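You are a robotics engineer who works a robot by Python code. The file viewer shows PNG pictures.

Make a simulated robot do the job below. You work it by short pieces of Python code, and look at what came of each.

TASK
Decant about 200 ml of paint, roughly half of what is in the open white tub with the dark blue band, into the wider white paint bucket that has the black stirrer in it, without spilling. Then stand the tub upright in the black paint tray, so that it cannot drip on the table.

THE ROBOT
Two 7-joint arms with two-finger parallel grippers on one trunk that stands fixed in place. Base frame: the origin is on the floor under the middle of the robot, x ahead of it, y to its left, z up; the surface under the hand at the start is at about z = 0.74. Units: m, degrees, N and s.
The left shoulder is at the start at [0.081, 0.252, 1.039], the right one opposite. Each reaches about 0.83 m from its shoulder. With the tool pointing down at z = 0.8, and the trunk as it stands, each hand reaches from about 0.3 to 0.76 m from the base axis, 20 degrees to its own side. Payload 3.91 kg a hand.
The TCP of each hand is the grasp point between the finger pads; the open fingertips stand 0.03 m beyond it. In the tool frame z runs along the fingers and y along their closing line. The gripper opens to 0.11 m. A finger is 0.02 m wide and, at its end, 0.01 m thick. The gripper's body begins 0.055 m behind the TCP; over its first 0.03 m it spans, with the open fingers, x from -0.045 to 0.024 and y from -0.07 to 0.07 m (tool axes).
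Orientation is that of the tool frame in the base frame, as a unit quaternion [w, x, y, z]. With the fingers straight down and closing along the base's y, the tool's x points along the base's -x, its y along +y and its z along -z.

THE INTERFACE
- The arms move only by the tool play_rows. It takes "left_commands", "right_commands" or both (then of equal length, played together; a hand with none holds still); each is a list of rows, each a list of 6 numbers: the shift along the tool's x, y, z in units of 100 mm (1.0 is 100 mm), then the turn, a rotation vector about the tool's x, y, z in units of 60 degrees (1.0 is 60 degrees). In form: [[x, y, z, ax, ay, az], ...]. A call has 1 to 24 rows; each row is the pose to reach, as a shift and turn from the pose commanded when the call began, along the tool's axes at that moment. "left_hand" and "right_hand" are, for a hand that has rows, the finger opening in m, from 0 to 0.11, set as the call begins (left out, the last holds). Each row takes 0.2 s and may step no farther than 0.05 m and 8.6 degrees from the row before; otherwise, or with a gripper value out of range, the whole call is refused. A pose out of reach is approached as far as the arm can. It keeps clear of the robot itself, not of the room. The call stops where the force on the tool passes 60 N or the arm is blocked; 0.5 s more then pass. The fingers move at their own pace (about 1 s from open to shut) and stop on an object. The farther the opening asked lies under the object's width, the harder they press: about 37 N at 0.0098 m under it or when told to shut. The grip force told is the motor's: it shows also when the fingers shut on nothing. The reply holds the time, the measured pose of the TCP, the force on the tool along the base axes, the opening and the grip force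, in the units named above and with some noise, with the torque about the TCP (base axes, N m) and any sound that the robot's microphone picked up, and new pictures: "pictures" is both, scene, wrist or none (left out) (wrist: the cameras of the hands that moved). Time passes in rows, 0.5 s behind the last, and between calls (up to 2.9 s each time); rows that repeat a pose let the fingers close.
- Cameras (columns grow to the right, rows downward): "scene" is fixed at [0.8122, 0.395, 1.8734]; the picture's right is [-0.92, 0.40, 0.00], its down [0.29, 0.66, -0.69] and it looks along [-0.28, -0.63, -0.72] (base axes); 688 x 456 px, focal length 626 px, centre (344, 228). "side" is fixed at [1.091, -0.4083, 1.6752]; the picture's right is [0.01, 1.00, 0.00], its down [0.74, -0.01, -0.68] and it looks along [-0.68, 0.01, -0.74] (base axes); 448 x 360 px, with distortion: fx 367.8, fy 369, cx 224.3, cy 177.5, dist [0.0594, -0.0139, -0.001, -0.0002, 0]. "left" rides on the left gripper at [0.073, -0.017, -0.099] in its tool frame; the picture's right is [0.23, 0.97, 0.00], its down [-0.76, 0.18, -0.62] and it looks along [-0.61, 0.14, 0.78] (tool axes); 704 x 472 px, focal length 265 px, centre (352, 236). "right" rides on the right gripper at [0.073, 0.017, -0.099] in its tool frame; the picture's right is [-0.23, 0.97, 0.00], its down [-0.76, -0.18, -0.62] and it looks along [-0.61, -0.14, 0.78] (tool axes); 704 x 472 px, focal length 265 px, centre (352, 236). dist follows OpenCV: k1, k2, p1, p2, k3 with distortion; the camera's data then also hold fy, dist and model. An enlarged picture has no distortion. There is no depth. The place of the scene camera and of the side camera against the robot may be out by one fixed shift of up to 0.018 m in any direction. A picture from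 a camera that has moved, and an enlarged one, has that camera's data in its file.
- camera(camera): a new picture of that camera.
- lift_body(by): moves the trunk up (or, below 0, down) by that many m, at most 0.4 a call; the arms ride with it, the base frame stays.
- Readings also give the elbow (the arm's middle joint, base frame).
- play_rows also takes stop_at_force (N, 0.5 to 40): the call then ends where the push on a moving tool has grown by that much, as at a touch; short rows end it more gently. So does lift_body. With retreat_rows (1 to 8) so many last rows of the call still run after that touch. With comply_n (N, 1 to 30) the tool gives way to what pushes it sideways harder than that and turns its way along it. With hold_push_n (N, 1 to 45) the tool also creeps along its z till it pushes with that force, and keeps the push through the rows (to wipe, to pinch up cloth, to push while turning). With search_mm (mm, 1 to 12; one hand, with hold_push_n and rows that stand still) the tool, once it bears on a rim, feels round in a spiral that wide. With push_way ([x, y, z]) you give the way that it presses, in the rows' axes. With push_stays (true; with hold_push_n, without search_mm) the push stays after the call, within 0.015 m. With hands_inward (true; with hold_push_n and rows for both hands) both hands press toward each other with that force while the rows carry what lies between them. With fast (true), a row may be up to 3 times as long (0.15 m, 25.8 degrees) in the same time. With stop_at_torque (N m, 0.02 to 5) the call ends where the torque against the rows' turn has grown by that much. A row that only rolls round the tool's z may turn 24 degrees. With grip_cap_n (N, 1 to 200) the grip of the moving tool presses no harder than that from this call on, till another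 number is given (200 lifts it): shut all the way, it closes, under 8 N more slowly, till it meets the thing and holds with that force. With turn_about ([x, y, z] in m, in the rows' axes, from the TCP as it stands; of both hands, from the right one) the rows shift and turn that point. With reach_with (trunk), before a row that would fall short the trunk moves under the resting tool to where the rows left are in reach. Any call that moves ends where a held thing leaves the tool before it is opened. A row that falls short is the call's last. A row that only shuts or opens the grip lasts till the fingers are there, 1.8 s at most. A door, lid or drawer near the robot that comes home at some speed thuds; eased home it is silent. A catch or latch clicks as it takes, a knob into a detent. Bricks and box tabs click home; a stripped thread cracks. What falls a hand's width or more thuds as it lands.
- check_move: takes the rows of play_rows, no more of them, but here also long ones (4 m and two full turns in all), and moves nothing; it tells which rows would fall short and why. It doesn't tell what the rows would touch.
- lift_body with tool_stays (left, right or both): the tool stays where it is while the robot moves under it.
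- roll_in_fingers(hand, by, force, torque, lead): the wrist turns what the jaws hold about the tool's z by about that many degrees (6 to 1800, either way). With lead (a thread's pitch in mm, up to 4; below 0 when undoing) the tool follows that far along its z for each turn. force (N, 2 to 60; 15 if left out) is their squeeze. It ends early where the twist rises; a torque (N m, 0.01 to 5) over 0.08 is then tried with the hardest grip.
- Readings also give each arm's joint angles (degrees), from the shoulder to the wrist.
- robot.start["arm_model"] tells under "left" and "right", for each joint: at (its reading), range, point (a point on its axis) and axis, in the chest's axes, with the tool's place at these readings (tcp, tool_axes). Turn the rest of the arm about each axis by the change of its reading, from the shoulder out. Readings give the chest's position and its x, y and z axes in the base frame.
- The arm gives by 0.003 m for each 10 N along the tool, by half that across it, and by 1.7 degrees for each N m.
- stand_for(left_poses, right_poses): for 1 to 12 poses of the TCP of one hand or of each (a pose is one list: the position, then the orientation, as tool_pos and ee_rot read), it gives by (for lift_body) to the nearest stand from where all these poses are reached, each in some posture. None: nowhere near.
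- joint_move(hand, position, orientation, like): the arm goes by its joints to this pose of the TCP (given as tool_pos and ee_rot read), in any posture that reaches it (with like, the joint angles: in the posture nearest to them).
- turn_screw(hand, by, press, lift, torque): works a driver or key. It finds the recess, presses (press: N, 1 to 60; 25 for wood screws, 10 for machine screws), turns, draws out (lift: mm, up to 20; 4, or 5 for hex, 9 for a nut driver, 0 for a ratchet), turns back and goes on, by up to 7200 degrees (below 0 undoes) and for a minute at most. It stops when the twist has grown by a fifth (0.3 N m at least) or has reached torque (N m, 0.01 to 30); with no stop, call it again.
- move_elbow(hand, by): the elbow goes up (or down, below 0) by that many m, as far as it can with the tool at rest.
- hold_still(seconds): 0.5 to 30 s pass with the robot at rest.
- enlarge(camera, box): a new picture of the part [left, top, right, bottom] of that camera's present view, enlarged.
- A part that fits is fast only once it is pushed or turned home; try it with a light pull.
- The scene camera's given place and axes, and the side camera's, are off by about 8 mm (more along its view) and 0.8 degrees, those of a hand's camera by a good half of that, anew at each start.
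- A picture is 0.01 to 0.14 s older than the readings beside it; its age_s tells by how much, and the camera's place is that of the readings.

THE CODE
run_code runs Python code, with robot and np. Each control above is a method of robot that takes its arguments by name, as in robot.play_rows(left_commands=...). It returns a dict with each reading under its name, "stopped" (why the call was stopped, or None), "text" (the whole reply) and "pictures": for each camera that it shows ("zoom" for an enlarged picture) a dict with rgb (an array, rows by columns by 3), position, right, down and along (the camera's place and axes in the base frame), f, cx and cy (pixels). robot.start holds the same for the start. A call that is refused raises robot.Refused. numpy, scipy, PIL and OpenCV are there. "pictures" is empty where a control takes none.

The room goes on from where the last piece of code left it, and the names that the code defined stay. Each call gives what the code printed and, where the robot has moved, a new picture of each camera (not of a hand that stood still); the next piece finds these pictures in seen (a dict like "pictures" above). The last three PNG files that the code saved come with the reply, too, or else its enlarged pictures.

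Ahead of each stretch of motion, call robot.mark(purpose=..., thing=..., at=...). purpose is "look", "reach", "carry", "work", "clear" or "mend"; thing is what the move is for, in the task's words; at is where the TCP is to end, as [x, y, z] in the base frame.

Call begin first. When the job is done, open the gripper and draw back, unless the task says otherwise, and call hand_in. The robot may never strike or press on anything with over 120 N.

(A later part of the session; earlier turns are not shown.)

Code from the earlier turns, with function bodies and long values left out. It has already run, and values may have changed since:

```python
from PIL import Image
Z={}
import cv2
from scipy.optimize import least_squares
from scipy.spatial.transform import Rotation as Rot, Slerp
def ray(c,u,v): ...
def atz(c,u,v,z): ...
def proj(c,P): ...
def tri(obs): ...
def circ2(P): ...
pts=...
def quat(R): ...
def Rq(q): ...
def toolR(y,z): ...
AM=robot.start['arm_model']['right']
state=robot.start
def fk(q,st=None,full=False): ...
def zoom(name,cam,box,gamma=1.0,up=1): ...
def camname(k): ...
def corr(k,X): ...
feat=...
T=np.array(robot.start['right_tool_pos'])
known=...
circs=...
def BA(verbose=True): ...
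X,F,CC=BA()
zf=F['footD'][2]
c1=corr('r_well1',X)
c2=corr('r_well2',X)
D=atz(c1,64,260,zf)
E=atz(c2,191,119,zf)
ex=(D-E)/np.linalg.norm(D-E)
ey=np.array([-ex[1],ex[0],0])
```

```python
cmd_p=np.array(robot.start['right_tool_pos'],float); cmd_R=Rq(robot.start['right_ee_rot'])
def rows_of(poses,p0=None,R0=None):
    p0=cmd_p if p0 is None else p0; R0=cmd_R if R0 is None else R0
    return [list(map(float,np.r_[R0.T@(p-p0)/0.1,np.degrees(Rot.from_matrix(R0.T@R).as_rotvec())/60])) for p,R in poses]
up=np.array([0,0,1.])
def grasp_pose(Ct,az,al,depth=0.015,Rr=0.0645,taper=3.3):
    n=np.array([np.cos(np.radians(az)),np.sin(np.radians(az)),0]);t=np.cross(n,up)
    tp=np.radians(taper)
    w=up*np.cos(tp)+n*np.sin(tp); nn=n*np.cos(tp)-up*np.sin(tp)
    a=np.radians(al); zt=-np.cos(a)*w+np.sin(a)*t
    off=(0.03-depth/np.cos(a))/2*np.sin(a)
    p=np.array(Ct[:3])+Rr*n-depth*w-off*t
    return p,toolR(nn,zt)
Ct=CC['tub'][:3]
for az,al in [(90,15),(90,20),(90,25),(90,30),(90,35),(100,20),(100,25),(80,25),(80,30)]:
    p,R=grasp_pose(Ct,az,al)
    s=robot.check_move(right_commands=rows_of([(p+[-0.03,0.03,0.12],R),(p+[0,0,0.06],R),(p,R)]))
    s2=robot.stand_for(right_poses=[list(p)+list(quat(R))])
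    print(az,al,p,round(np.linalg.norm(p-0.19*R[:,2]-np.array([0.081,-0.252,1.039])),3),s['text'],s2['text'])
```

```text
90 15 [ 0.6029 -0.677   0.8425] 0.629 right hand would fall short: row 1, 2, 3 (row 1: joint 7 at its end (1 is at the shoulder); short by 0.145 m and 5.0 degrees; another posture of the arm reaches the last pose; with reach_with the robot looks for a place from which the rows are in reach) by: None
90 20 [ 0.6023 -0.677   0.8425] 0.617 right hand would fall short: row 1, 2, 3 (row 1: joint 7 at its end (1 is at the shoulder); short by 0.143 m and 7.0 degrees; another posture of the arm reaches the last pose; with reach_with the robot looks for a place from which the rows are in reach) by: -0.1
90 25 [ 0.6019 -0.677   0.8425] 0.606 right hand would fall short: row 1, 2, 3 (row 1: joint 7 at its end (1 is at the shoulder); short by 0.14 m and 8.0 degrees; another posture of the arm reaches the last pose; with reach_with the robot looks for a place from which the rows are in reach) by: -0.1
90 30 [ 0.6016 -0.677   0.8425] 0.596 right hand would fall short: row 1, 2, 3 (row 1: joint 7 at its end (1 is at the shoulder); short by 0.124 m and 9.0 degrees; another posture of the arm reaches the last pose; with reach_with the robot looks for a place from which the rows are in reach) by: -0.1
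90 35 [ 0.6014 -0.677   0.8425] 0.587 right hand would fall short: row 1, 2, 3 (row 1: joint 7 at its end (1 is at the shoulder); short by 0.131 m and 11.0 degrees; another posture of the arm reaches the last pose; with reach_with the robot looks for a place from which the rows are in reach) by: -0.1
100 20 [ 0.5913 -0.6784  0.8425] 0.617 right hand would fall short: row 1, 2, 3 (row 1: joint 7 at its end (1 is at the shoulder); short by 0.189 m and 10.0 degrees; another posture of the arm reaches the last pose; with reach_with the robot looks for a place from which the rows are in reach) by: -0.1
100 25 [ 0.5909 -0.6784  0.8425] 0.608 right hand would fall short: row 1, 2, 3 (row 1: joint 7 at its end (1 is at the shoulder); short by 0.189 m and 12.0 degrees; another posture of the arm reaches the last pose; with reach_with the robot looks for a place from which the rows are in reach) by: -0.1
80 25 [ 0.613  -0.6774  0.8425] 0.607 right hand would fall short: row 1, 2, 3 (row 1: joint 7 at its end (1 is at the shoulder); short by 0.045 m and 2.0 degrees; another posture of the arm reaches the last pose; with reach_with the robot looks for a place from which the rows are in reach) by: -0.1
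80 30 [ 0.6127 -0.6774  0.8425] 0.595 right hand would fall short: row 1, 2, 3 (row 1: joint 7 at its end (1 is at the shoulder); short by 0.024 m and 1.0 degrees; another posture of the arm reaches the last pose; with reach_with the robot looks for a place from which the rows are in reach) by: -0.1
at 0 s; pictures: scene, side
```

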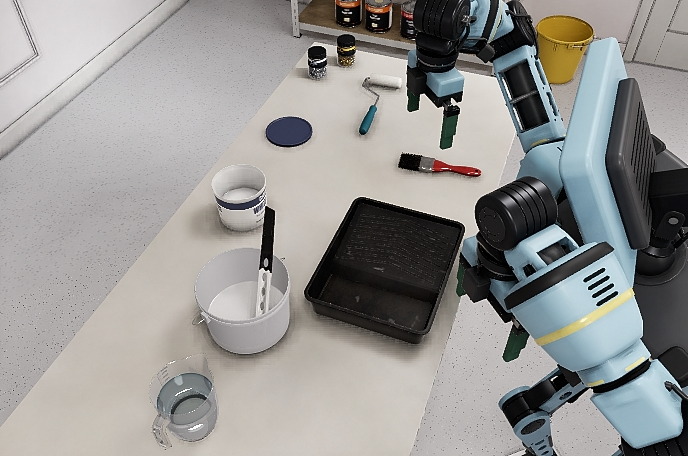

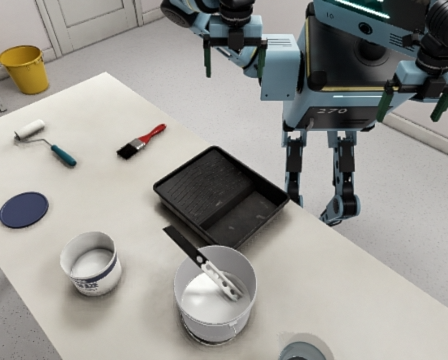

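```python
FL=np.diag([-1.,-1,1])
def Rz(a): return Rot.from_rotvec([0,0,np.radians(a)]).as_matrix()
lim=np.array(AM['range'])
def ik(p,R,q0,w=0.02):
    q0=np.array(q0,float)
    def f(q):
        pp,RR=fk(q)
        mid=(q-lim.mean(1))/(np.diff(lim)[:,0]/2)
        return np.r_[(pp-p)*1000,np.degrees(Rot.from_matrix(RR@R.T).as_rotvec())*5,w*(q-q0),1.0*mid**4]
    s=least_squares(f,np.clip(q0,lim[:,0]+.1,lim[:,1]-.1),bounds=(lim[:,0],lim[:,1]))
    return s.x,np.linalg.norm(s.fun[:3]),np.linalg.norm(s.fun[3:6])/5
az,al=92,20
pg,Rg=grasp_pose(Ct,az,al,0.017); Rg=Rg@FL
print(pg,Rg)
def smooth(n,a=0.2):
    # trapezoid speed profile, returns n fractions
    t=(np.arange(n)+0.5)/n; v=np.minimum(1,np.minimum(t,1-t)/a); s=np.cumsum(v); return s/s[-1]
def approach_path(p1,R1,yaw,n=24,a=0.06):
    rest=Rot.from_matrix((Rz(yaw)@cmd_R).T@R1).as_rotvec()
    out=[]
    for s in smooth(n,a):
        out.append((cmd_p+(p1-cmd_p)*s,Rz(yaw*s)@cmd_R@Rot.from_rotvec(rest*s).as_matrix()))
    return out
def steps(poses):
    P=[(cmd_p,cmd_R)]+list(poses)
    return max(np.linalg.norm(P[i+1][0]-P[i][0]) for i in range(len(P)-1)),max(np.degrees(Rot.from_matrix(P[i][1].T@P[i+1][1]).magnitude()) for i in range(len(P)-1))
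ppre=pg-0.11*Rg[:,2]
path=approach_path(ppre,Rg,az-90-180)
print(ppre,steps(path))
q=np.array(AM['at'])
for p,R in path[2::3]+[(pg,Rg)]:
    q,e1,e2=ik(p,R,q);print(p,np.round(q),round(e1,1),round(e2,1),fk(q,full=True)[2][3])
# carry and pour
n=np.array([np.cos(np.radians(az)),np.sin(np.radians(az)),0])
lip0=Ct-0.0653*n
def held(lip,th,yaw=0):
    d=Rz(yaw)@(-n); ax=np.cross(up,d)
    M=Rot.from_rotvec(ax*np.radians(th)).as_matrix()@Rz(yaw)
    return np.array(lip)+M@(pg-lip0),M@Rg
seq=[held(lip0+[0,0,0.07],0),held(lip0+[0.01,0.02,0.16],0),held(lip0+[0.05,0.13,0.21],0),held([0.68,-0.53,1.06],5),held([0.695,-0.45,1.02],15),held([0.695,-0.44,0.98],35),held([0.695,-0.44,0.95],50),held([0.695,-0.44,0.93],68),held([0.695,-0.44,0.98],35),held([0.62,-0.43,1.02],0),held([0.43,-0.41,0.95],0),held([0.43,-0.41,0.86],0)]
for p,R in seq:
    q,e1,e2=ik(p,R,q);print(p,np.round(q),round(e1,1),round(e2,1),fk(q,full=True)[2][3])
print(robot.check_move(right_commands=rows_of(path[2::3]+[(pg,Rg)]+seq))['text'])
print(robot.stand_for(right_poses=[list(p)+list(quat(R)) for p,R in [(pg,Rg)]+seq[:11]])['text'])
for k,pp in [('s_tub',[(237,215),(260,195),(300,177),(345,171),(385,178),(408,188)]),('d_tub',[(146,222),(150,195),(175,160),(215,133),(255,125),(290,133),(303,142)])]:
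    for z in [0.77,0.775,0.78,0.785,0.79,0.795]:
        P=np.array([atz(corr(k,X),u,v,z) for u,v in pp]);print(k,z,np.linalg.norm(P[:,:2]-Ct[:2],axis=1))
```

```text
[ 0.6005 -0.6772  0.8405] [[ 0.9384  0.0348  0.3437]
 [ 0.0525 -0.9977 -0.0421]
 [ 0.3415  0.0576 -0.9381]]
[ 0.5627 -0.6726  0.9437] (np.float64(0.020335282757554182), np.float64(7.868674037453273))
[ 0.3402 -0.4139  1.1778] [  42.  127.   22.  101.  -43.  110. -138.] 0.0 0.0 [ 0.0757 -0.5096  1.2516]
[ 0.373  -0.4521  1.1433] [  39.  129.   12.   96.  -44.  103. -124.] 0.0 0.0 [ 0.0879 -0.5082  1.2532]
[ 0.4058 -0.4902  1.1088] [  34.  128.    7.   90.  -44.   97. -110.] 0.0 0.0 [ 0.1078 -0.5121  1.2468]
[ 0.4386 -0.5283  1.0742] [ 28. 126.   4.  83. -44.  91. -95.] 0.0 0.0 [ 0.1294 -0.5188  1.2339]
[ 0.4714 -0.5665  1.0397] [ 21. 125.   3.  76. -43.  83. -79.] 0.0 0.0 [ 0.1505 -0.5254  1.2177]
[ 0.5042 -0.6046  1.0052] [ 13. 123.   4.  69. -42.  75. -62.] 0.0 0.0 [ 0.1723 -0.5294  1.2009]
[ 0.537  -0.6427  0.9707] [  4. 124.   5.  63. -40.  65. -44.] 0.0 0.0 [ 0.1993 -0.5282  1.1846]
[ 0.5627 -0.6726  0.9437] [ -6. 125.   7.  56. -40.  58. -29.] 0.0 0.0 [ 0.2274 -0.5225  1.1687]
[ 0.6005 -0.6772  0.8405] [-32. 127.  20.  43. -31.  52. -35.] 0.0 0.0 [ 0.2821 -0.5116  1.0986]
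[ 0.6005 -0.6772  0.9105] [-24. 128.  19.  42. -36.  60. -33.] 0.0 0.0 [ 0.2739 -0.5095  1.1277]
[ 0.6105 -0.6572  1.0005] [-19. 132.  22.  36. -39.  71. -31.] 0.0 0.0 [ 0.2806 -0.4916  1.1578]
[ 0.6505 -0.5472  1.0505] [-14. 139.  29.  47. -47.  72. -13.] 0.0 0.0 [ 0.2884 -0.4609  1.1961]
[ 0.6734 -0.4003  1.0543] [-15. 143.  43.  60. -54.  71.   8.] 0.0 0.0 [ 0.3024 -0.4364  1.2071]
[ 0.6885 -0.3213  1.0369] [-22. 144.  56.  61. -55.  70.  17.] 0.0 0.0 [ 0.3251 -0.428   1.1828]
[ 0.6889 -0.3249  1.04  ] [-30. 138.  66.  56. -44.  71.  12.] 0.0 0.0 [ 0.3236 -0.4537  1.1474]
[ 0.6896 -0.3443  1.0378] [-36. 135.  72.  50. -32.  73.   6.] 0.0 0.0 [ 0.3235 -0.4668  1.1188]
[ 0.6907 -0.3761  1.0431] [-44. 136.  77.  36. -16.  82.  -0.] 0.0 0.0 [ 0.3337 -0.4642  1.0886]
[ 0.6889 -0.3249  1.04  ] [-30. 138.  66.  56. -44.  71.  12.] 0.0 0.0 [ 0.3235 -0.4536  1.1478]
[ 0.6135 -0.3013  1.003 ] [-18. 136.  58.  91. -78.  73.  39.] 0.0 0.0 [ 0.2916 -0.4649  1.1861]
[ 0.4235 -0.2813  0.933 ] [-10. 116.  54. 138. -92.  76.  67.] 0.0 0.0 [ 0.2084 -0.5407  1.148 ]
[ 0.4235 -0.2813  0.843 ] [ -22.  117.   47.  139. -110.   68.   76.] 0.0 0.0 [ 0.2333 -0.538   1.1193]
right hand would fall short: row 14, 15, 16, 17, 18, 19 (row 14: joint 2 at its end (1 is at the shoulder); short by 0.056 m and 238.0 degrees; another posture of the arm reaches the last pose; with reach_with the robot looks for a place from which the rows are in reach)
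by: None
s_tub 0.77 [0.0717 0.0744 0.0763 0.0758 0.0725 0.07  ]
s_tub 0.775 [0.0676 0.0695 0.0707 0.0703 0.0676 0.0659]
s_tub 0.78 [0.0638 0.0647 0.0652 0.0648 0.0629 0.062 ]
s_tub 0.785 [0.0602 0.0599 0.0597 0.0593 0.0583 0.0583]
s_tub 0.79 [0.0569 0.0554 0.0542 0.0539 0.0538 0.055 ]
s_tub 0.795 [0.0539 0.051  0.0487 0.0485 0.0496 0.052 ]
d_tub 0.77 [0.064  0.0675 0.0691 0.0707 0.0696 0.0663 0.0641]
d_tub 0.775 [0.0623 0.0649 0.0656 0.067  0.0664 0.064  0.0624]
d_tub 0.78 [0.0607 0.0623 0.0622 0.0634 0.0632 0.0618 0.0608]
d_tub 0.785 [0.0592 0.0599 0.0588 0.0597 0.0601 0.0598 0.0595]
d_tub 0.79 [0.0579 0.0575 0.0554 0.0561 0.057  0.0579 0.0582]
d_tub 0.795 [0.0568 0.0553 0.052  0.0525 0.054  0.0562 0.0572]
at 0 s; pictures: scene, side
```

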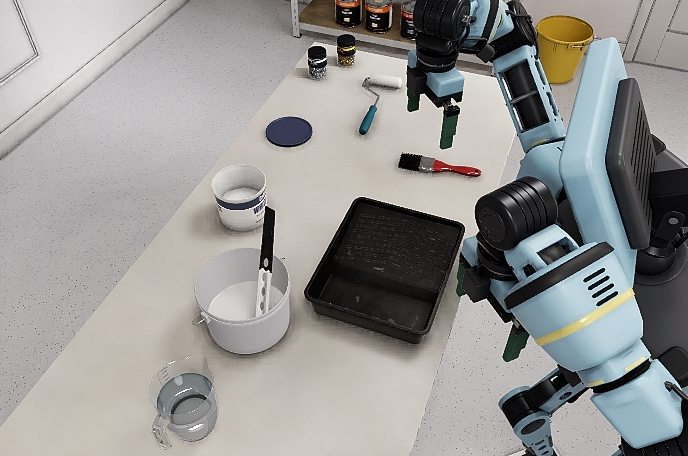

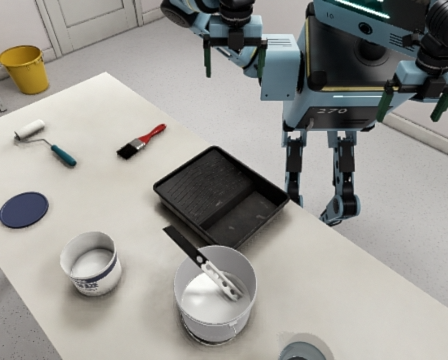

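```python
def rows_of(poses,p0=None,R0=None):
    p0=cmd_p if p0 is None else p0; R0=cmd_R if R0 is None else R0
    out=[];prev=np.zeros(3)
    for p,R in poses:
        v=Rot.from_matrix(R0.T@R).as_rotvec(); a=np.linalg.norm(v)
        if a>1e-6:
            v2=v*(a-2*np.pi)/a
            if np.linalg.norm(v2-prev)<np.linalg.norm(v-prev): v=v2
        prev=v
        out.append(list(map(float,np.r_[R0.T@(p-p0)/0.1,np.degrees(v)/60])))
    return out
rr=rows_of(path[5::6]+[(pg,Rg)]+seq);print(np.array(rr))
print(robot.check_move(right_commands=rr)['text'])
for k in range(len(seq)):
    p,R=seq[k];print(k,robot.stand_for(right_poses=[list(p)+list(quat(R))])['text'],end='; ')
print(robot.stand_for(right_poses=[list(pg)+list(quat(Rg))])['text'])
print(robot.check_move(right_commands=rows_of(path))['text'])
```

```text
[[-0.5847 -0.6797  0.6152 -0.041   0.0703  0.6963]
 [-1.2409 -1.4423  1.3056 -0.1508  0.1104  1.4743]
 [-1.897  -2.2049  1.9959 -0.3214  0.0724  2.2433]
 [-2.4818 -2.8846  2.6111 -0.5149 -0.0749  2.9115]
 [-2.8598 -2.9309  3.6431 -0.5149 -0.0749  2.9115]
 [-2.8598 -2.9309  2.9431 -0.5149 -0.0749  2.9115]
 [-2.9598 -2.7309  2.0431 -0.5149 -0.0749  2.9115]
 [-3.3598 -1.6309  1.5431 -0.5149 -0.0749  2.9115]
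 [-3.5893 -0.1624  1.5048 -0.5153  0.0524  2.9266]
 [-3.7397  0.6278  1.6785 -0.5131  0.3102  2.9406]
 [-3.7444  0.5922  1.6481 -0.4968  0.832   2.9015]
 [-3.7512  0.3978  1.6703 -0.4739  1.2207  2.8113]
 [-3.7623  0.0798  1.6172 -0.4344  1.6728  2.6334]
 [-3.7444  0.5922  1.6481 -0.4968  0.832   2.9015]
 [-2.9897  0.8277  2.0177 -0.5149 -0.0749  2.9115]
 [-1.0897  1.0277  2.7177 -0.5149 -0.0749  2.9115]
 [-1.0897  1.0277  3.6177 -0.5149 -0.0749  2.9115]]
every row is in reach
0 by: None; 1 by: None; 2 by: 0.1; 3 by: 0.1; 4 by: 0.0; 5 by: 0.0; 6 by: 0.0; 7 by: None; 8 by: 0.0; 9 by: 0.0; 10 by: 0.0; 11 by: 0.0; by: -0.1
every row is in reach
at 0 s; pictures: scene, side
```

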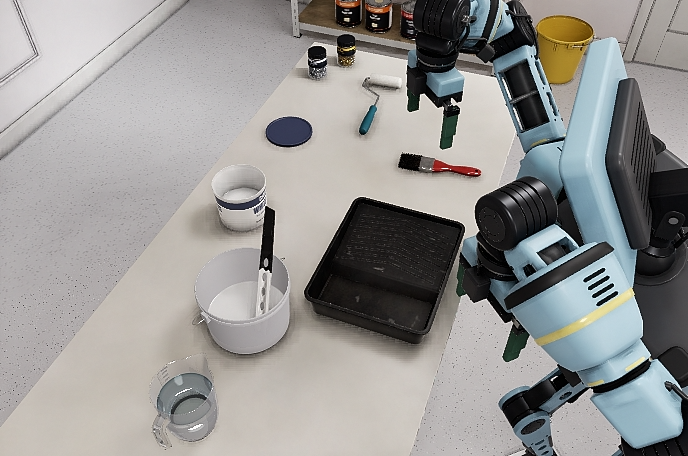

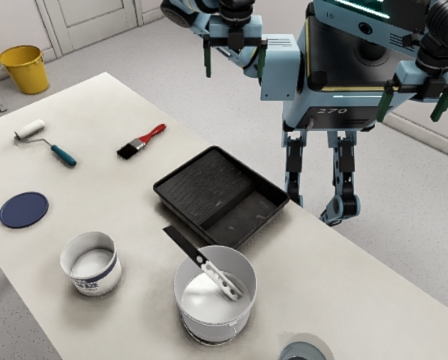

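```python
def play(poses,**kw):
    global cmd_p,cmd_R,state
    r=robot.play_rows(right_commands=rows_of(poses),**kw)
    state=r
    if r['stopped'] is None: cmd_p,cmd_R=np.array(poses[-1][0]),np.array(poses[-1][1])
    else: cmd_p,cmd_R=np.array(r['right_tool_pos']),Rq(r['right_ee_rot'])
    print(r['text'])
    print('err',np.array(r['right_tool_pos'])-poses[-1][0],np.degrees(Rot.from_matrix(Rq(r['right_ee_rot'])@poses[-1][1].T).as_rotvec()))
    return r
robot.mark(purpose='reach',thing='open white tub with the dark blue band',at=[float(v) for v in pg])
r=play(path,right_hand=0.05)
r_pre=r
```

```text
t: 5.2
left_tool_pos: [0.4332, 0.0003, 1.1652]
left_ee_rot: [0.0, -0.001, 1.0, 0.0]
left_contact_force: [-0.6, 0.2, 0.6]
left_torque: [-0.04, 0.02, -0.01]
left_finger_gap: 0.1099
left_gripper_force: 0.0
left_joint angles: [153.2, 7.3, -71.8, 78.0, -63.1, 115.1, -98.3]
left_elbow: [0.3644, 0.2671, 1.2116]
right_tool_pos: [0.5637, -0.6722, 0.9437]
right_ee_rot: [0.024, 0.984, 0.02, 0.175]
right_contact_force: [0.1, 1.3, 0.5]
right_torque: [0.0, -0.01, -0.06]
right_finger_gap: 0.0498
right_gripper_force: 0.2
right_joint angles: [-5.9, 128.8, -0.5, 56.4, -29.8, 55.7, -32.8]
right_elbow: [0.2354, -0.508, 1.1798]
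right joints allow a turn about the tool's z of: [230.0, -150.0]
trunk travel left (down, up): [-0.3, 0.214]
chest position: [0.0651, 0.0007, 1.0504]
chest axes: [[0.8332, -0.0001, -0.553], [0.0, 1.0, -0.0001], [0.553, 0.0001, 0.8332]]
err [0.001  0.0004 0.    ] [ 0.1946 -0.1139 -0.2162]
at 5 s; pictures: scene, right, side
```

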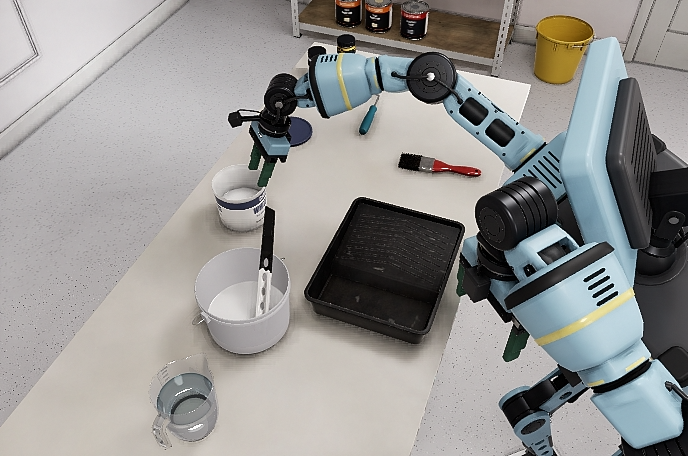

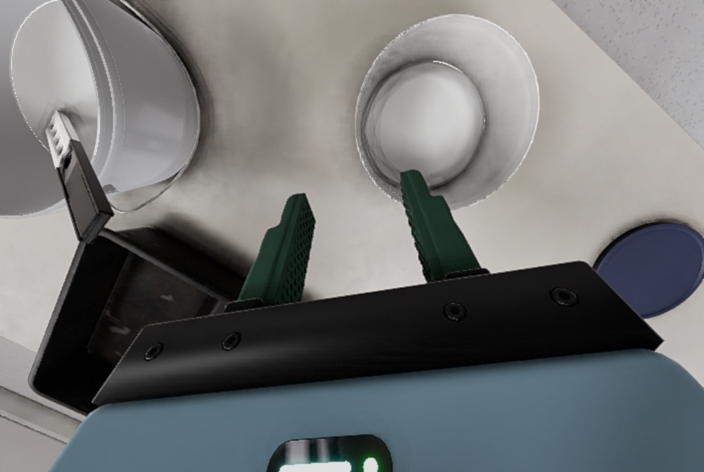

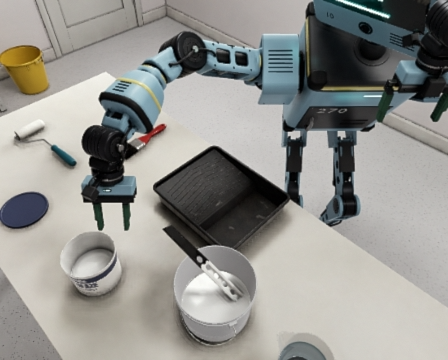

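```python
zoom('r_tub','right',[330,0,570,230],1.0,2)
zoom('r_buck2','right',[0,0,260,260],0.8,2)
zoom('s_pre','scene',[200,130,320,240],0.8,2)
zoom('d_pre','side',[50,180,170,300],0.8,2)
Image.open('r_tub.png').save('a.png');Image.open('r_buck2.png').save('b.png');Image.open('s_pre.png').save('c.png')
```

```text
at 5 s; pictures: a.png, b.png, c.png
```

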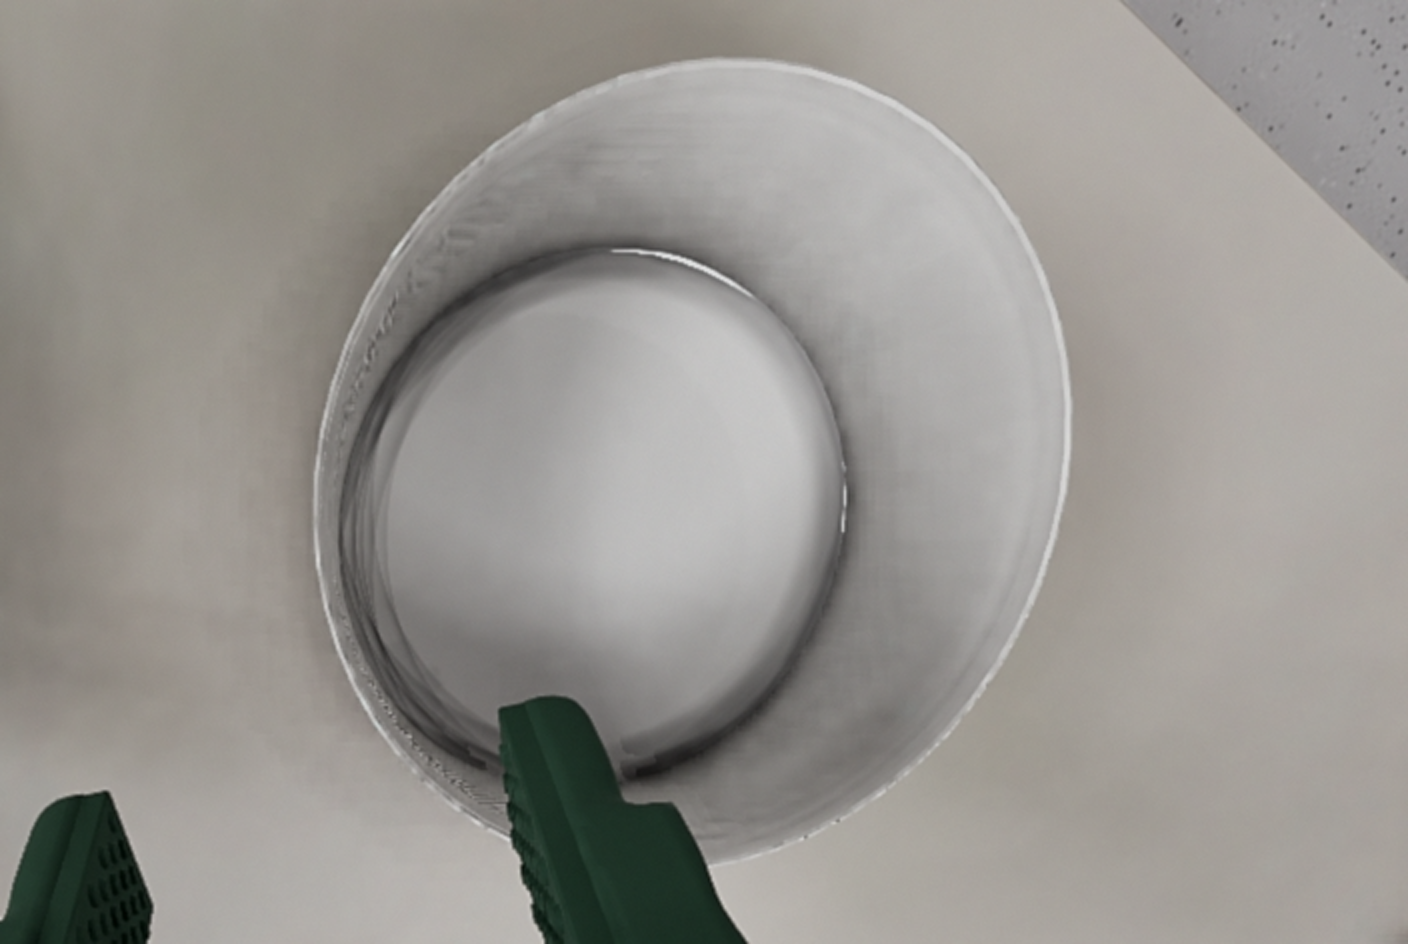

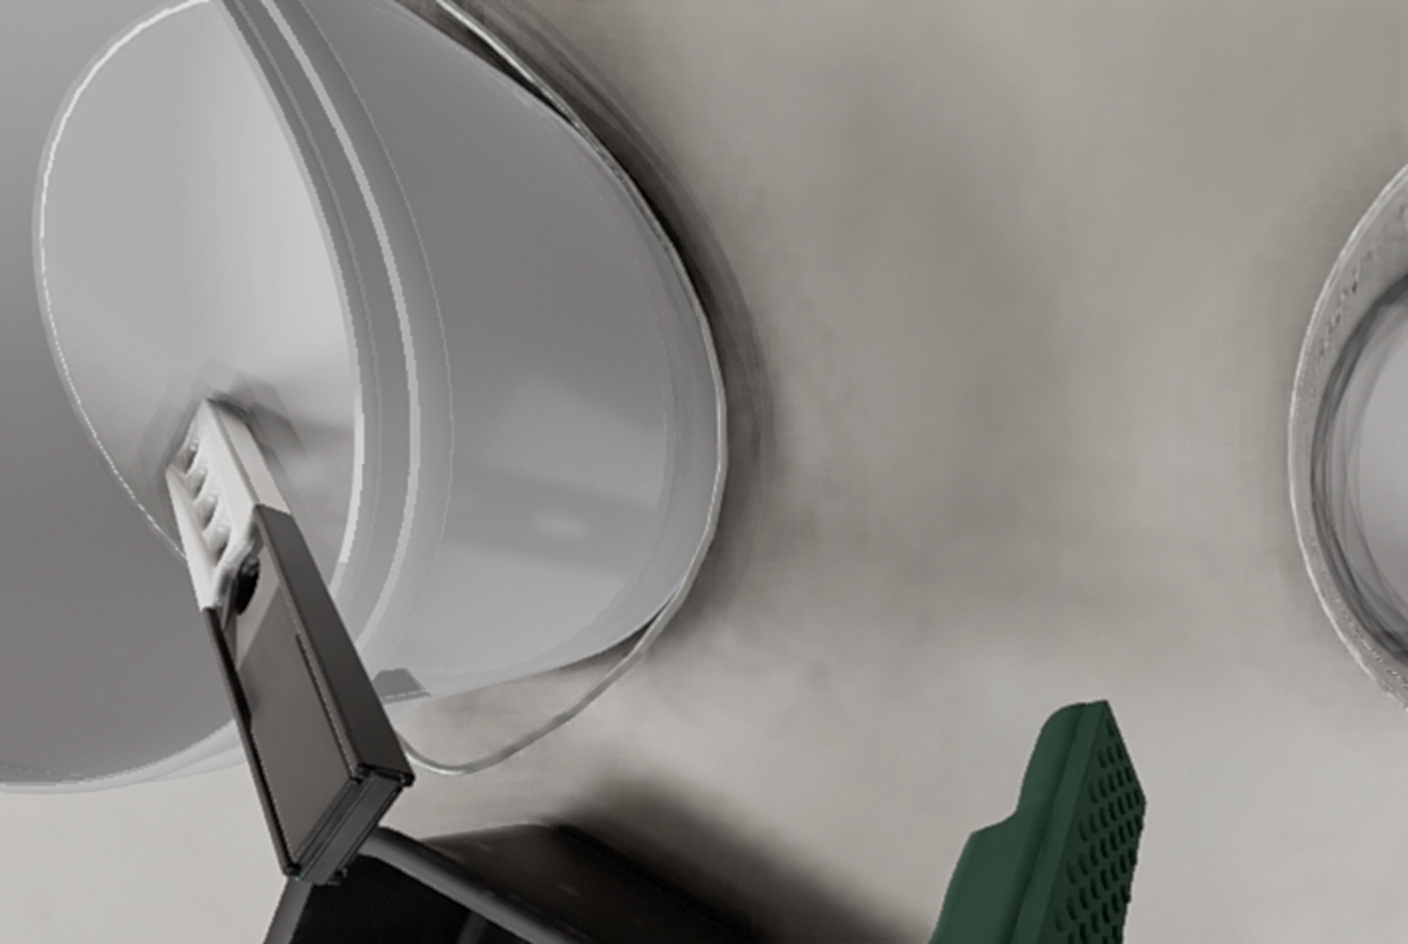

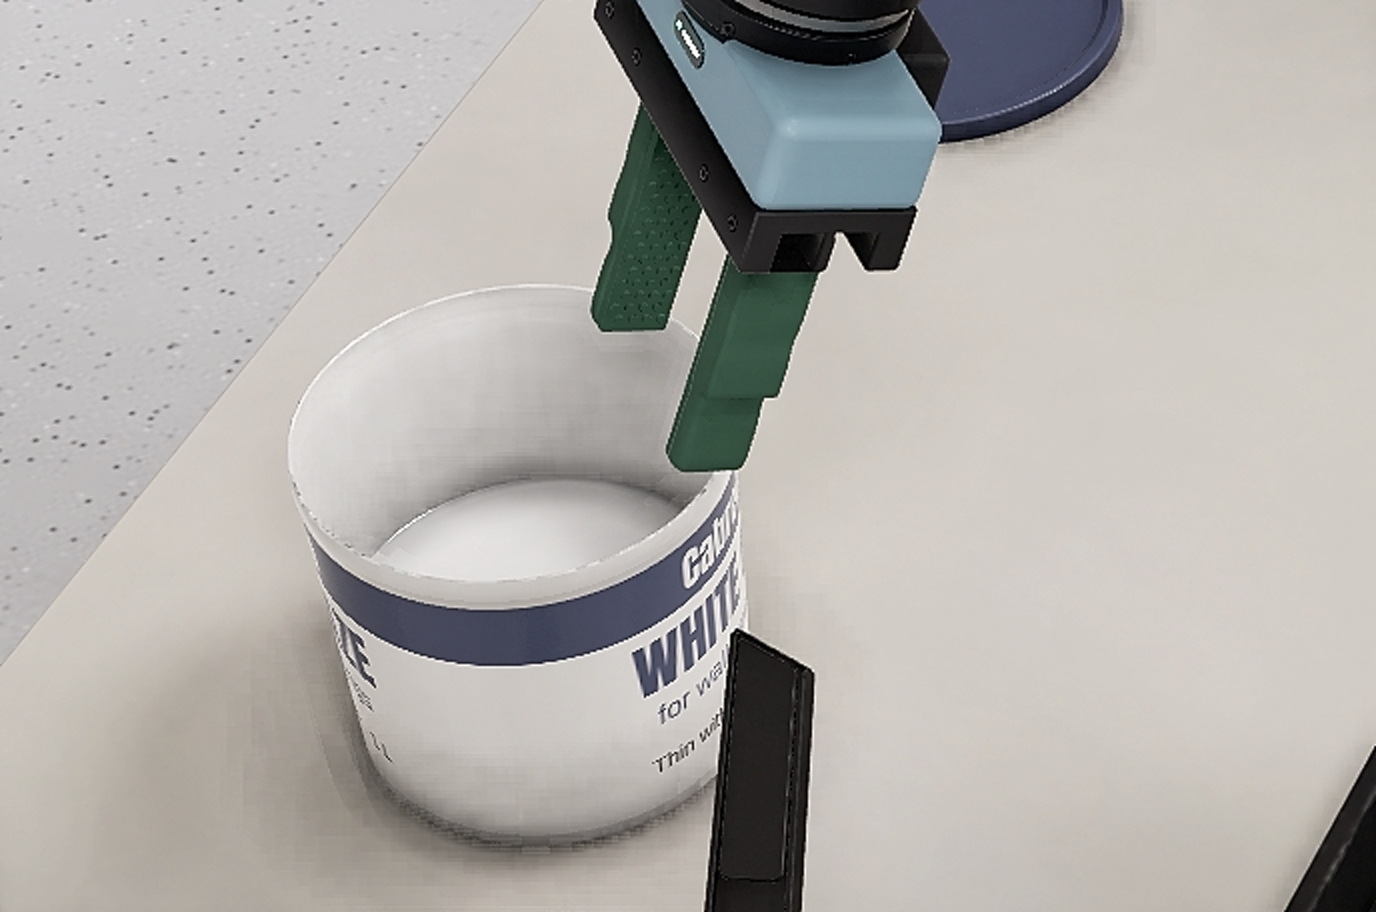

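View /workdir/runs/start0/d_pre.png

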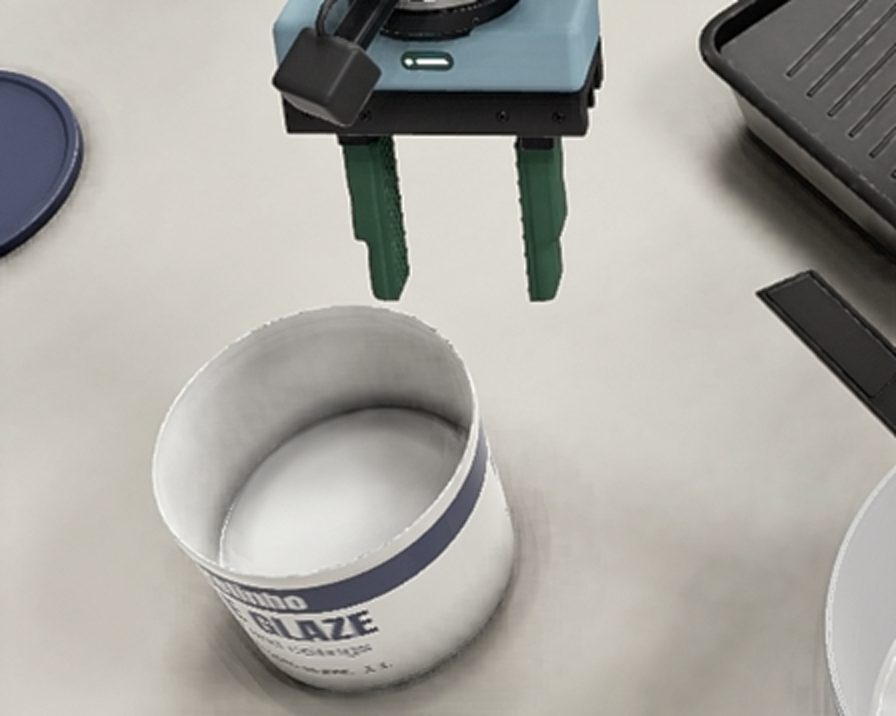

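```python
h=lambda L:[((u-0.5)/2,(v-0.5)/2) for u,v in L]
Tp=np.array(r_pre['right_tool_pos']);TR=Rq(r_pre['right_ee_rot'])
tp=lambda v:Tp+TR@np.array(v)
known+= [('s_pre',302.5,165.5,tp([0.009,0.025,0.03])),('s_pre',332,164.5,tp([-0.009,0.025,0.03])),
 ('s_pre',340,235,tp([0.009,-0.034,0.03])),('s_pre',370,234,tp([-0.009,-0.034,0.03])),
 ('d_pre',199.5,150,tp([0.009,0.025,0.03])),('d_pre',265,150,tp([0.009,-0.025,0.03])),
 ('r_tub',249.5,354.5,tp([0.009,0.025,0.03])),('r_tub',53.5,395.5,tp([0.009,-0.025,0.03]))]
rim_r=h([(314,505),(330,395),(400,245),(530,120),(620,76),(735,57),(850,78),(960,145),(1040,265),(1072,410),(1050,555),(990,680),(900,778),(800,838),(720,862),(470,818),(390,745),(330,620)])
paint_r=h([(612,250),(690,263),(755,298),(815,370),(843,460),(845,510),(820,620),(760,710),(680,762),(480,765),(400,690),(352,600),(341,530),(365,420),(430,325),(520,268)])
circs['tub']=([('s_pre',h([(288,445),(310,380),(380,318),(510,284),(580,288),(700,510),(640,555),(560,578),(480,582),(380,560),(312,510)])),
 ('d_pre',h([(153,475),(175,405),(250,332),(345,305),(410,315),(460,358),(479,420),(462,490),(410,548),(340,577),(280,583),(200,562),(165,520)])),('r_tub',rim_r)],list(CC['tub']))
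circs['paint']=([('r_tub',paint_r),('s_pre',h([(378,552),(410,522),(470,492),(560,477),(630,485),(680,505)])),('d_pre',h([(222,555),(226,510),(265,458),(320,422),(385,407),(440,417),(465,432)]))],[0.605,-0.74,0.784,0.059])
circs['bucket'][0].append(('r_buck2',h([(240,0),(300,110),(350,240),(378,390),(378,500),(360,590),(130,783),(40,793)])))
feat['stirA'].append(('r_buck2',190,386)); feat['stirB'].append(('r_buck2',148,438))
X,F,CC=BA()
for k,pp in circs['tub'][0]+circs['paint'][0]:
    pass
for z in [0.85,0.855,0.86]: print(z,circ2(np.array([atz(corr('r_tub',X),u,v,z) for u,v in rim_r])))
for z in [0.778,0.783,0.788]: print(z,circ2(np.array([atz(corr('r_tub',X),u,v,z) for u,v in paint_r])))
for z in [0.74,0.745,0.75]:
    print(z,circ2(np.array([atz(corr('s_pre',X),u,v,z) for u,v in h([(370,770),(410,808),(470,833),(550,843),(640,828),(700,795)])])),
      circ2(np.array([atz(corr('d_pre',X),u,v,z) for u,v in h([(270,662),(310,683),(365,691),(430,673),(485,620),(514,550)])])))
```

```text
cost 31.98171631898002 229
[[ 0.0152 -0.3607  0.081 ]
 [-0.1037  0.0821 -0.4743]
 [ 0.0635 -0.024  -0.1096]
 [-0.0057  0.2738  0.1303]] [[-0.0016 -0.0006 -0.0011]
 [-0.0005  0.0017  0.0064]
 [ 0.0002  0.0002  0.0016]
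 [ 0.0015 -0.0007  0.0033]] [ 0.0035 -0.0035 -0.0057]
ribA [ 0.445  -0.4871  0.7714]
ribB [ 0.2888 -0.334   0.7698]
ribB2 [ 0.2777 -0.3456  0.7718]
ribC [ 0.3518 -0.4261  0.7718]
footD [ 0.4781 -0.4708  0.7438]
footE [ 0.3075 -0.3003  0.7425]
edgeE [ 0.2891 -0.3097  0.7647]
mark1 [ 0.4524 -0.3831  0.7427]
mark2 [ 0.3839 -0.4232  0.7723]
stirA [ 0.5916 -0.5524  0.9378]
stirB [ 0.5786 -0.5326  0.9363]
{'tub': array([ 0.6043, -0.7443,  0.8519,  0.0657]), 'bucket': array([ 0.6914, -0.427 ,  0.8702,  0.0966]), 'paint': array([ 0.6043, -0.7446,  0.7788,  0.0597])}
0.85 (array([ 0.6044, -0.745 ]), np.float64(0.0660938017665805), np.float64(0.0001438121547755826))
0.855 (array([ 0.6043, -0.7435]), np.float64(0.06453040986082456), np.float64(0.00014041040222518073))
0.86 (array([ 0.6041, -0.7419]), np.float64(0.06296701795507673), np.float64(0.00013700864967476634))
0.778 (array([ 0.6042, -0.7447]), np.float64(0.059908857563193495), np.float64(0.0007144816035062619))
0.783 (array([ 0.6041, -0.7436]), np.float64(0.058851814688185185), np.float64(0.0007018751589998507))
0.788 (array([ 0.604 , -0.7425]), np.float64(0.057794771813172746), np.float64(0.0006892687144934352))
0.74 (array([ 0.6019, -0.7485]), np.float64(0.06460328925138985), np.float64(0.00041695433663707545)) (array([ 0.6049, -0.7447]), np.float64(0.05895103850590386), np.float64(0.000776419056337653))
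0.745 (array([ 0.6029, -0.7435]), np.float64(0.06431715276736692), np.float64(0.0004151075909176711)) (array([ 0.6076, -0.7429]), np.float64(0.05863189054321548), np.float64(0.0007722156942544521))
0.75 (array([ 0.6038, -0.7385]), np.float64(0.06403101628336166), np.float64(0.00041326084519814865)) (array([ 0.6102, -0.7411]), np.float64(0.058312742580518676), np.float64(0.0007680123321712814))
at 5 s; pictures: none, as the robot has not moved
```

```python
Ct=CC['tub'][:3].copy()
pg,Rg=grasp_pose(Ct,92,20,0.018,Rr=0.0651,taper=3.5); Rg=Rg@FL
def line(p1,R1,n,a=0.3,p0=None,R0=None):
    p0=cmd_p if p0 is None else p0; R0=cmd_R if R0 is None else R0
    v=Rot.from_matrix(R0.T@R1).as_rotvec()
    return [(p0+(np.array(p1)-p0)*s,R0@Rot.from_rotvec(v*s).as_matrix()) for s in smooth(n,a)]
path=line(pg,Rg,8)
print(pg,robot.check_move(right_commands=rows_of(path))['text'])
robot.mark(purpose='reach',thing='open white tub with the dark blue band',at=[float(v) for v in pg])
r=play(path)
if r['stopped'] is None and np.linalg.norm(r['right_contact_force'])<4 and np.linalg.norm(np.array(r['right_tool_pos'])-pg)<0.004:
    r=play([(pg,Rg)],right_hand=0.0)
r_grip=r
```

```text
[ 0.6002 -0.6804  0.8339] every row is in reach
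t: 7.3
left_tool_pos: [0.4333, 0.0002, 1.1652]
left_ee_rot: [0.0, -0.001, 1.0, 0.0]
left_contact_force: [0.7, -0.2, -0.5]
left_torque: [0.01, 0.03, 0.04]
left_finger_gap: 0.1099
left_gripper_force: 0.1
left_joint angles: [153.2, 7.3, -71.8, 78.0, -63.1, 115.1, -98.3]
left_elbow: [0.3644, 0.2671, 1.2116]
right_tool_pos: [0.5999, -0.6801, 0.8338]
right_ee_rot: [0.024, 0.984, 0.022, 0.175]
right_contact_force: [-0.7, -0.3, -0.4]
right_torque: [-0.02, 0.02, 0.02]
right_finger_gap: 0.0498
right_gripper_force: 0.0
right_joint angles: [-32.5, 129.3, 12.6, 42.0, -22.1, 50.7, -39.2]
right_elbow: [0.2921, -0.5051, 1.1012]
right joints allow a turn about the tool's z of: [230.0, -140.0]
trunk travel left (down, up): [-0.3, 0.214]
chest position: [0.0652, 0.0006, 1.0504]
chest axes: [[0.8331, 0.0, -0.5531], [0.0, 1.0, 0.0], [0.5531, 0.0, 0.8331]]
err [-0.0003  0.0003 -0.0001] [ 0.3546 -0.1011  0.0095]
t: 8.0
left_tool_pos: [0.4334, 0.0001, 1.1651]
left_ee_rot: [0.0, -0.001, 1.0, 0.0]
left_contact_force: [0.5, -0.4, -0.1]
left_mean force: [-0.18, 0.18, 0.04]
left_torque: [0.0, 0.0, 0.03]
left_finger_gap: 0.1099
left_gripper_force: 0.2
left_joint angles: [153.1, 7.3, -71.8, 78.0, -63.1, 115.1, -98.3]
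left_elbow: [0.3644, 0.2671, 1.2116]
right_tool_pos: [0.5999, -0.6806, 0.8343]
right_ee_rot: [0.026, 0.984, 0.023, 0.174]
right_contact_force: [0.3, -1.0, 1.2]
right_mean force: [0.11, -0.46, 0.13]
right_torque: [0.22, 0.0, -0.01]
right_finger_gap: 0.006
right_gripper_force: 36.2
right_joint angles: [-32.4, 129.3, 12.5, 42.0, -22.2, 50.7, -39.2]
right_elbow: [0.2921, -0.5051, 1.1012]
right joints allow a turn about the tool's z of: [230.0, -140.0]
trunk travel left (down, up): [-0.3, 0.214]
chest position: [0.0653, 0.0005, 1.0504]
chest axes: [[0.8331, 0.0, -0.5532], [0.0, 1.0, 0.0001], [0.5532, 0.0, 0.8331]]
err [-0.0003 -0.0002  0.0004] [0.1065 0.0096 0.0793]
at 8 s; pictures: scene, right, side
```

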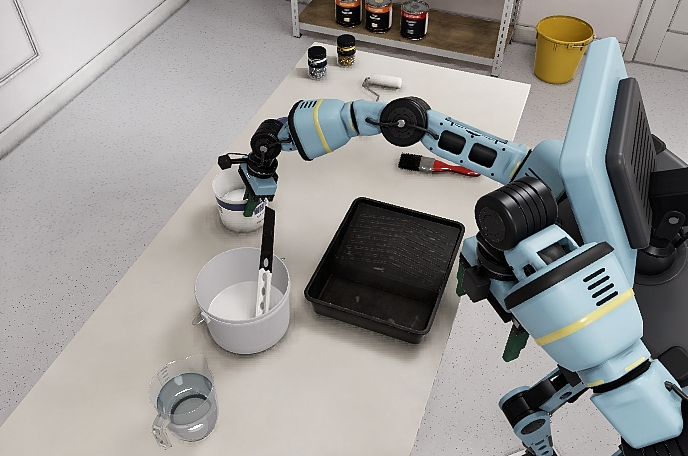

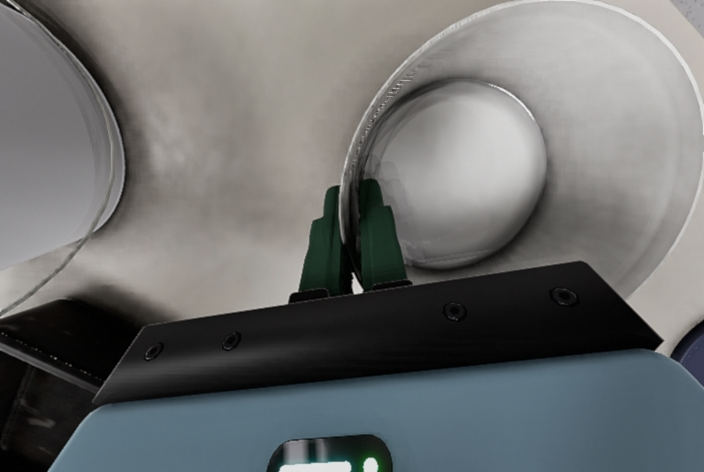

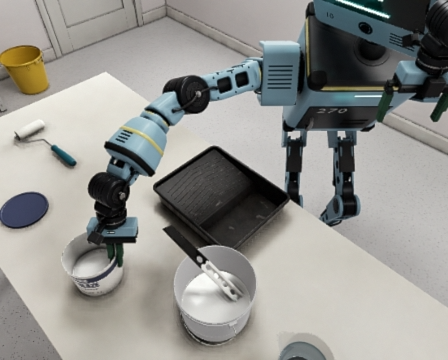

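```python
def overlay(name,curves,gamma=1.0,up_=2,out=None):
    c=corr(name,X); im=(255*(Z[name]['rgb']/255.)**gamma).astype(np.uint8)
    im=cv2.resize(im,None,fx=up_,fy=up_,interpolation=cv2.INTER_CUBIC)
    for P,col in curves:
        for u,v in proj(c,P):
            if np.isfinite(u) and abs(u)<5000 and abs(v)<5000: cv2.circle(im,(int(round(u*up_+0.5)),int(round(v*up_+0.5))),1,col,-1)
    Image.fromarray(im).save(out or name+'_o.png')
def circle(c,ax,r,n=72):
    ax=np.array(ax,float);ax/=np.linalg.norm(ax);e1=np.cross(ax,[1,0,0]);e1/=np.linalg.norm(e1);e2=np.cross(ax,e1)
    a=np.linspace(0,2*np.pi,n,endpoint=False)
    return np.array(c)+r*(np.outer(np.cos(a),e1)+np.outer(np.sin(a),e2))
zoom('r_g0','right',[300,0,704,310])
overlay('r_g0',[(circle(Ct,up,0.0657),(255,0,0)),(circle(CC['paint'][:3],up,0.0597),(0,200,0))])
zoom('s_g0','scene',[195,140,305,245],1,2)
zoom('d_g0','side',[45,205,155,305],1,2)
Image.open('r_g0_o.png').save('a.png')
```

```text
at 8 s; pictures: s_g0.png, d_g0.png, a.png
```

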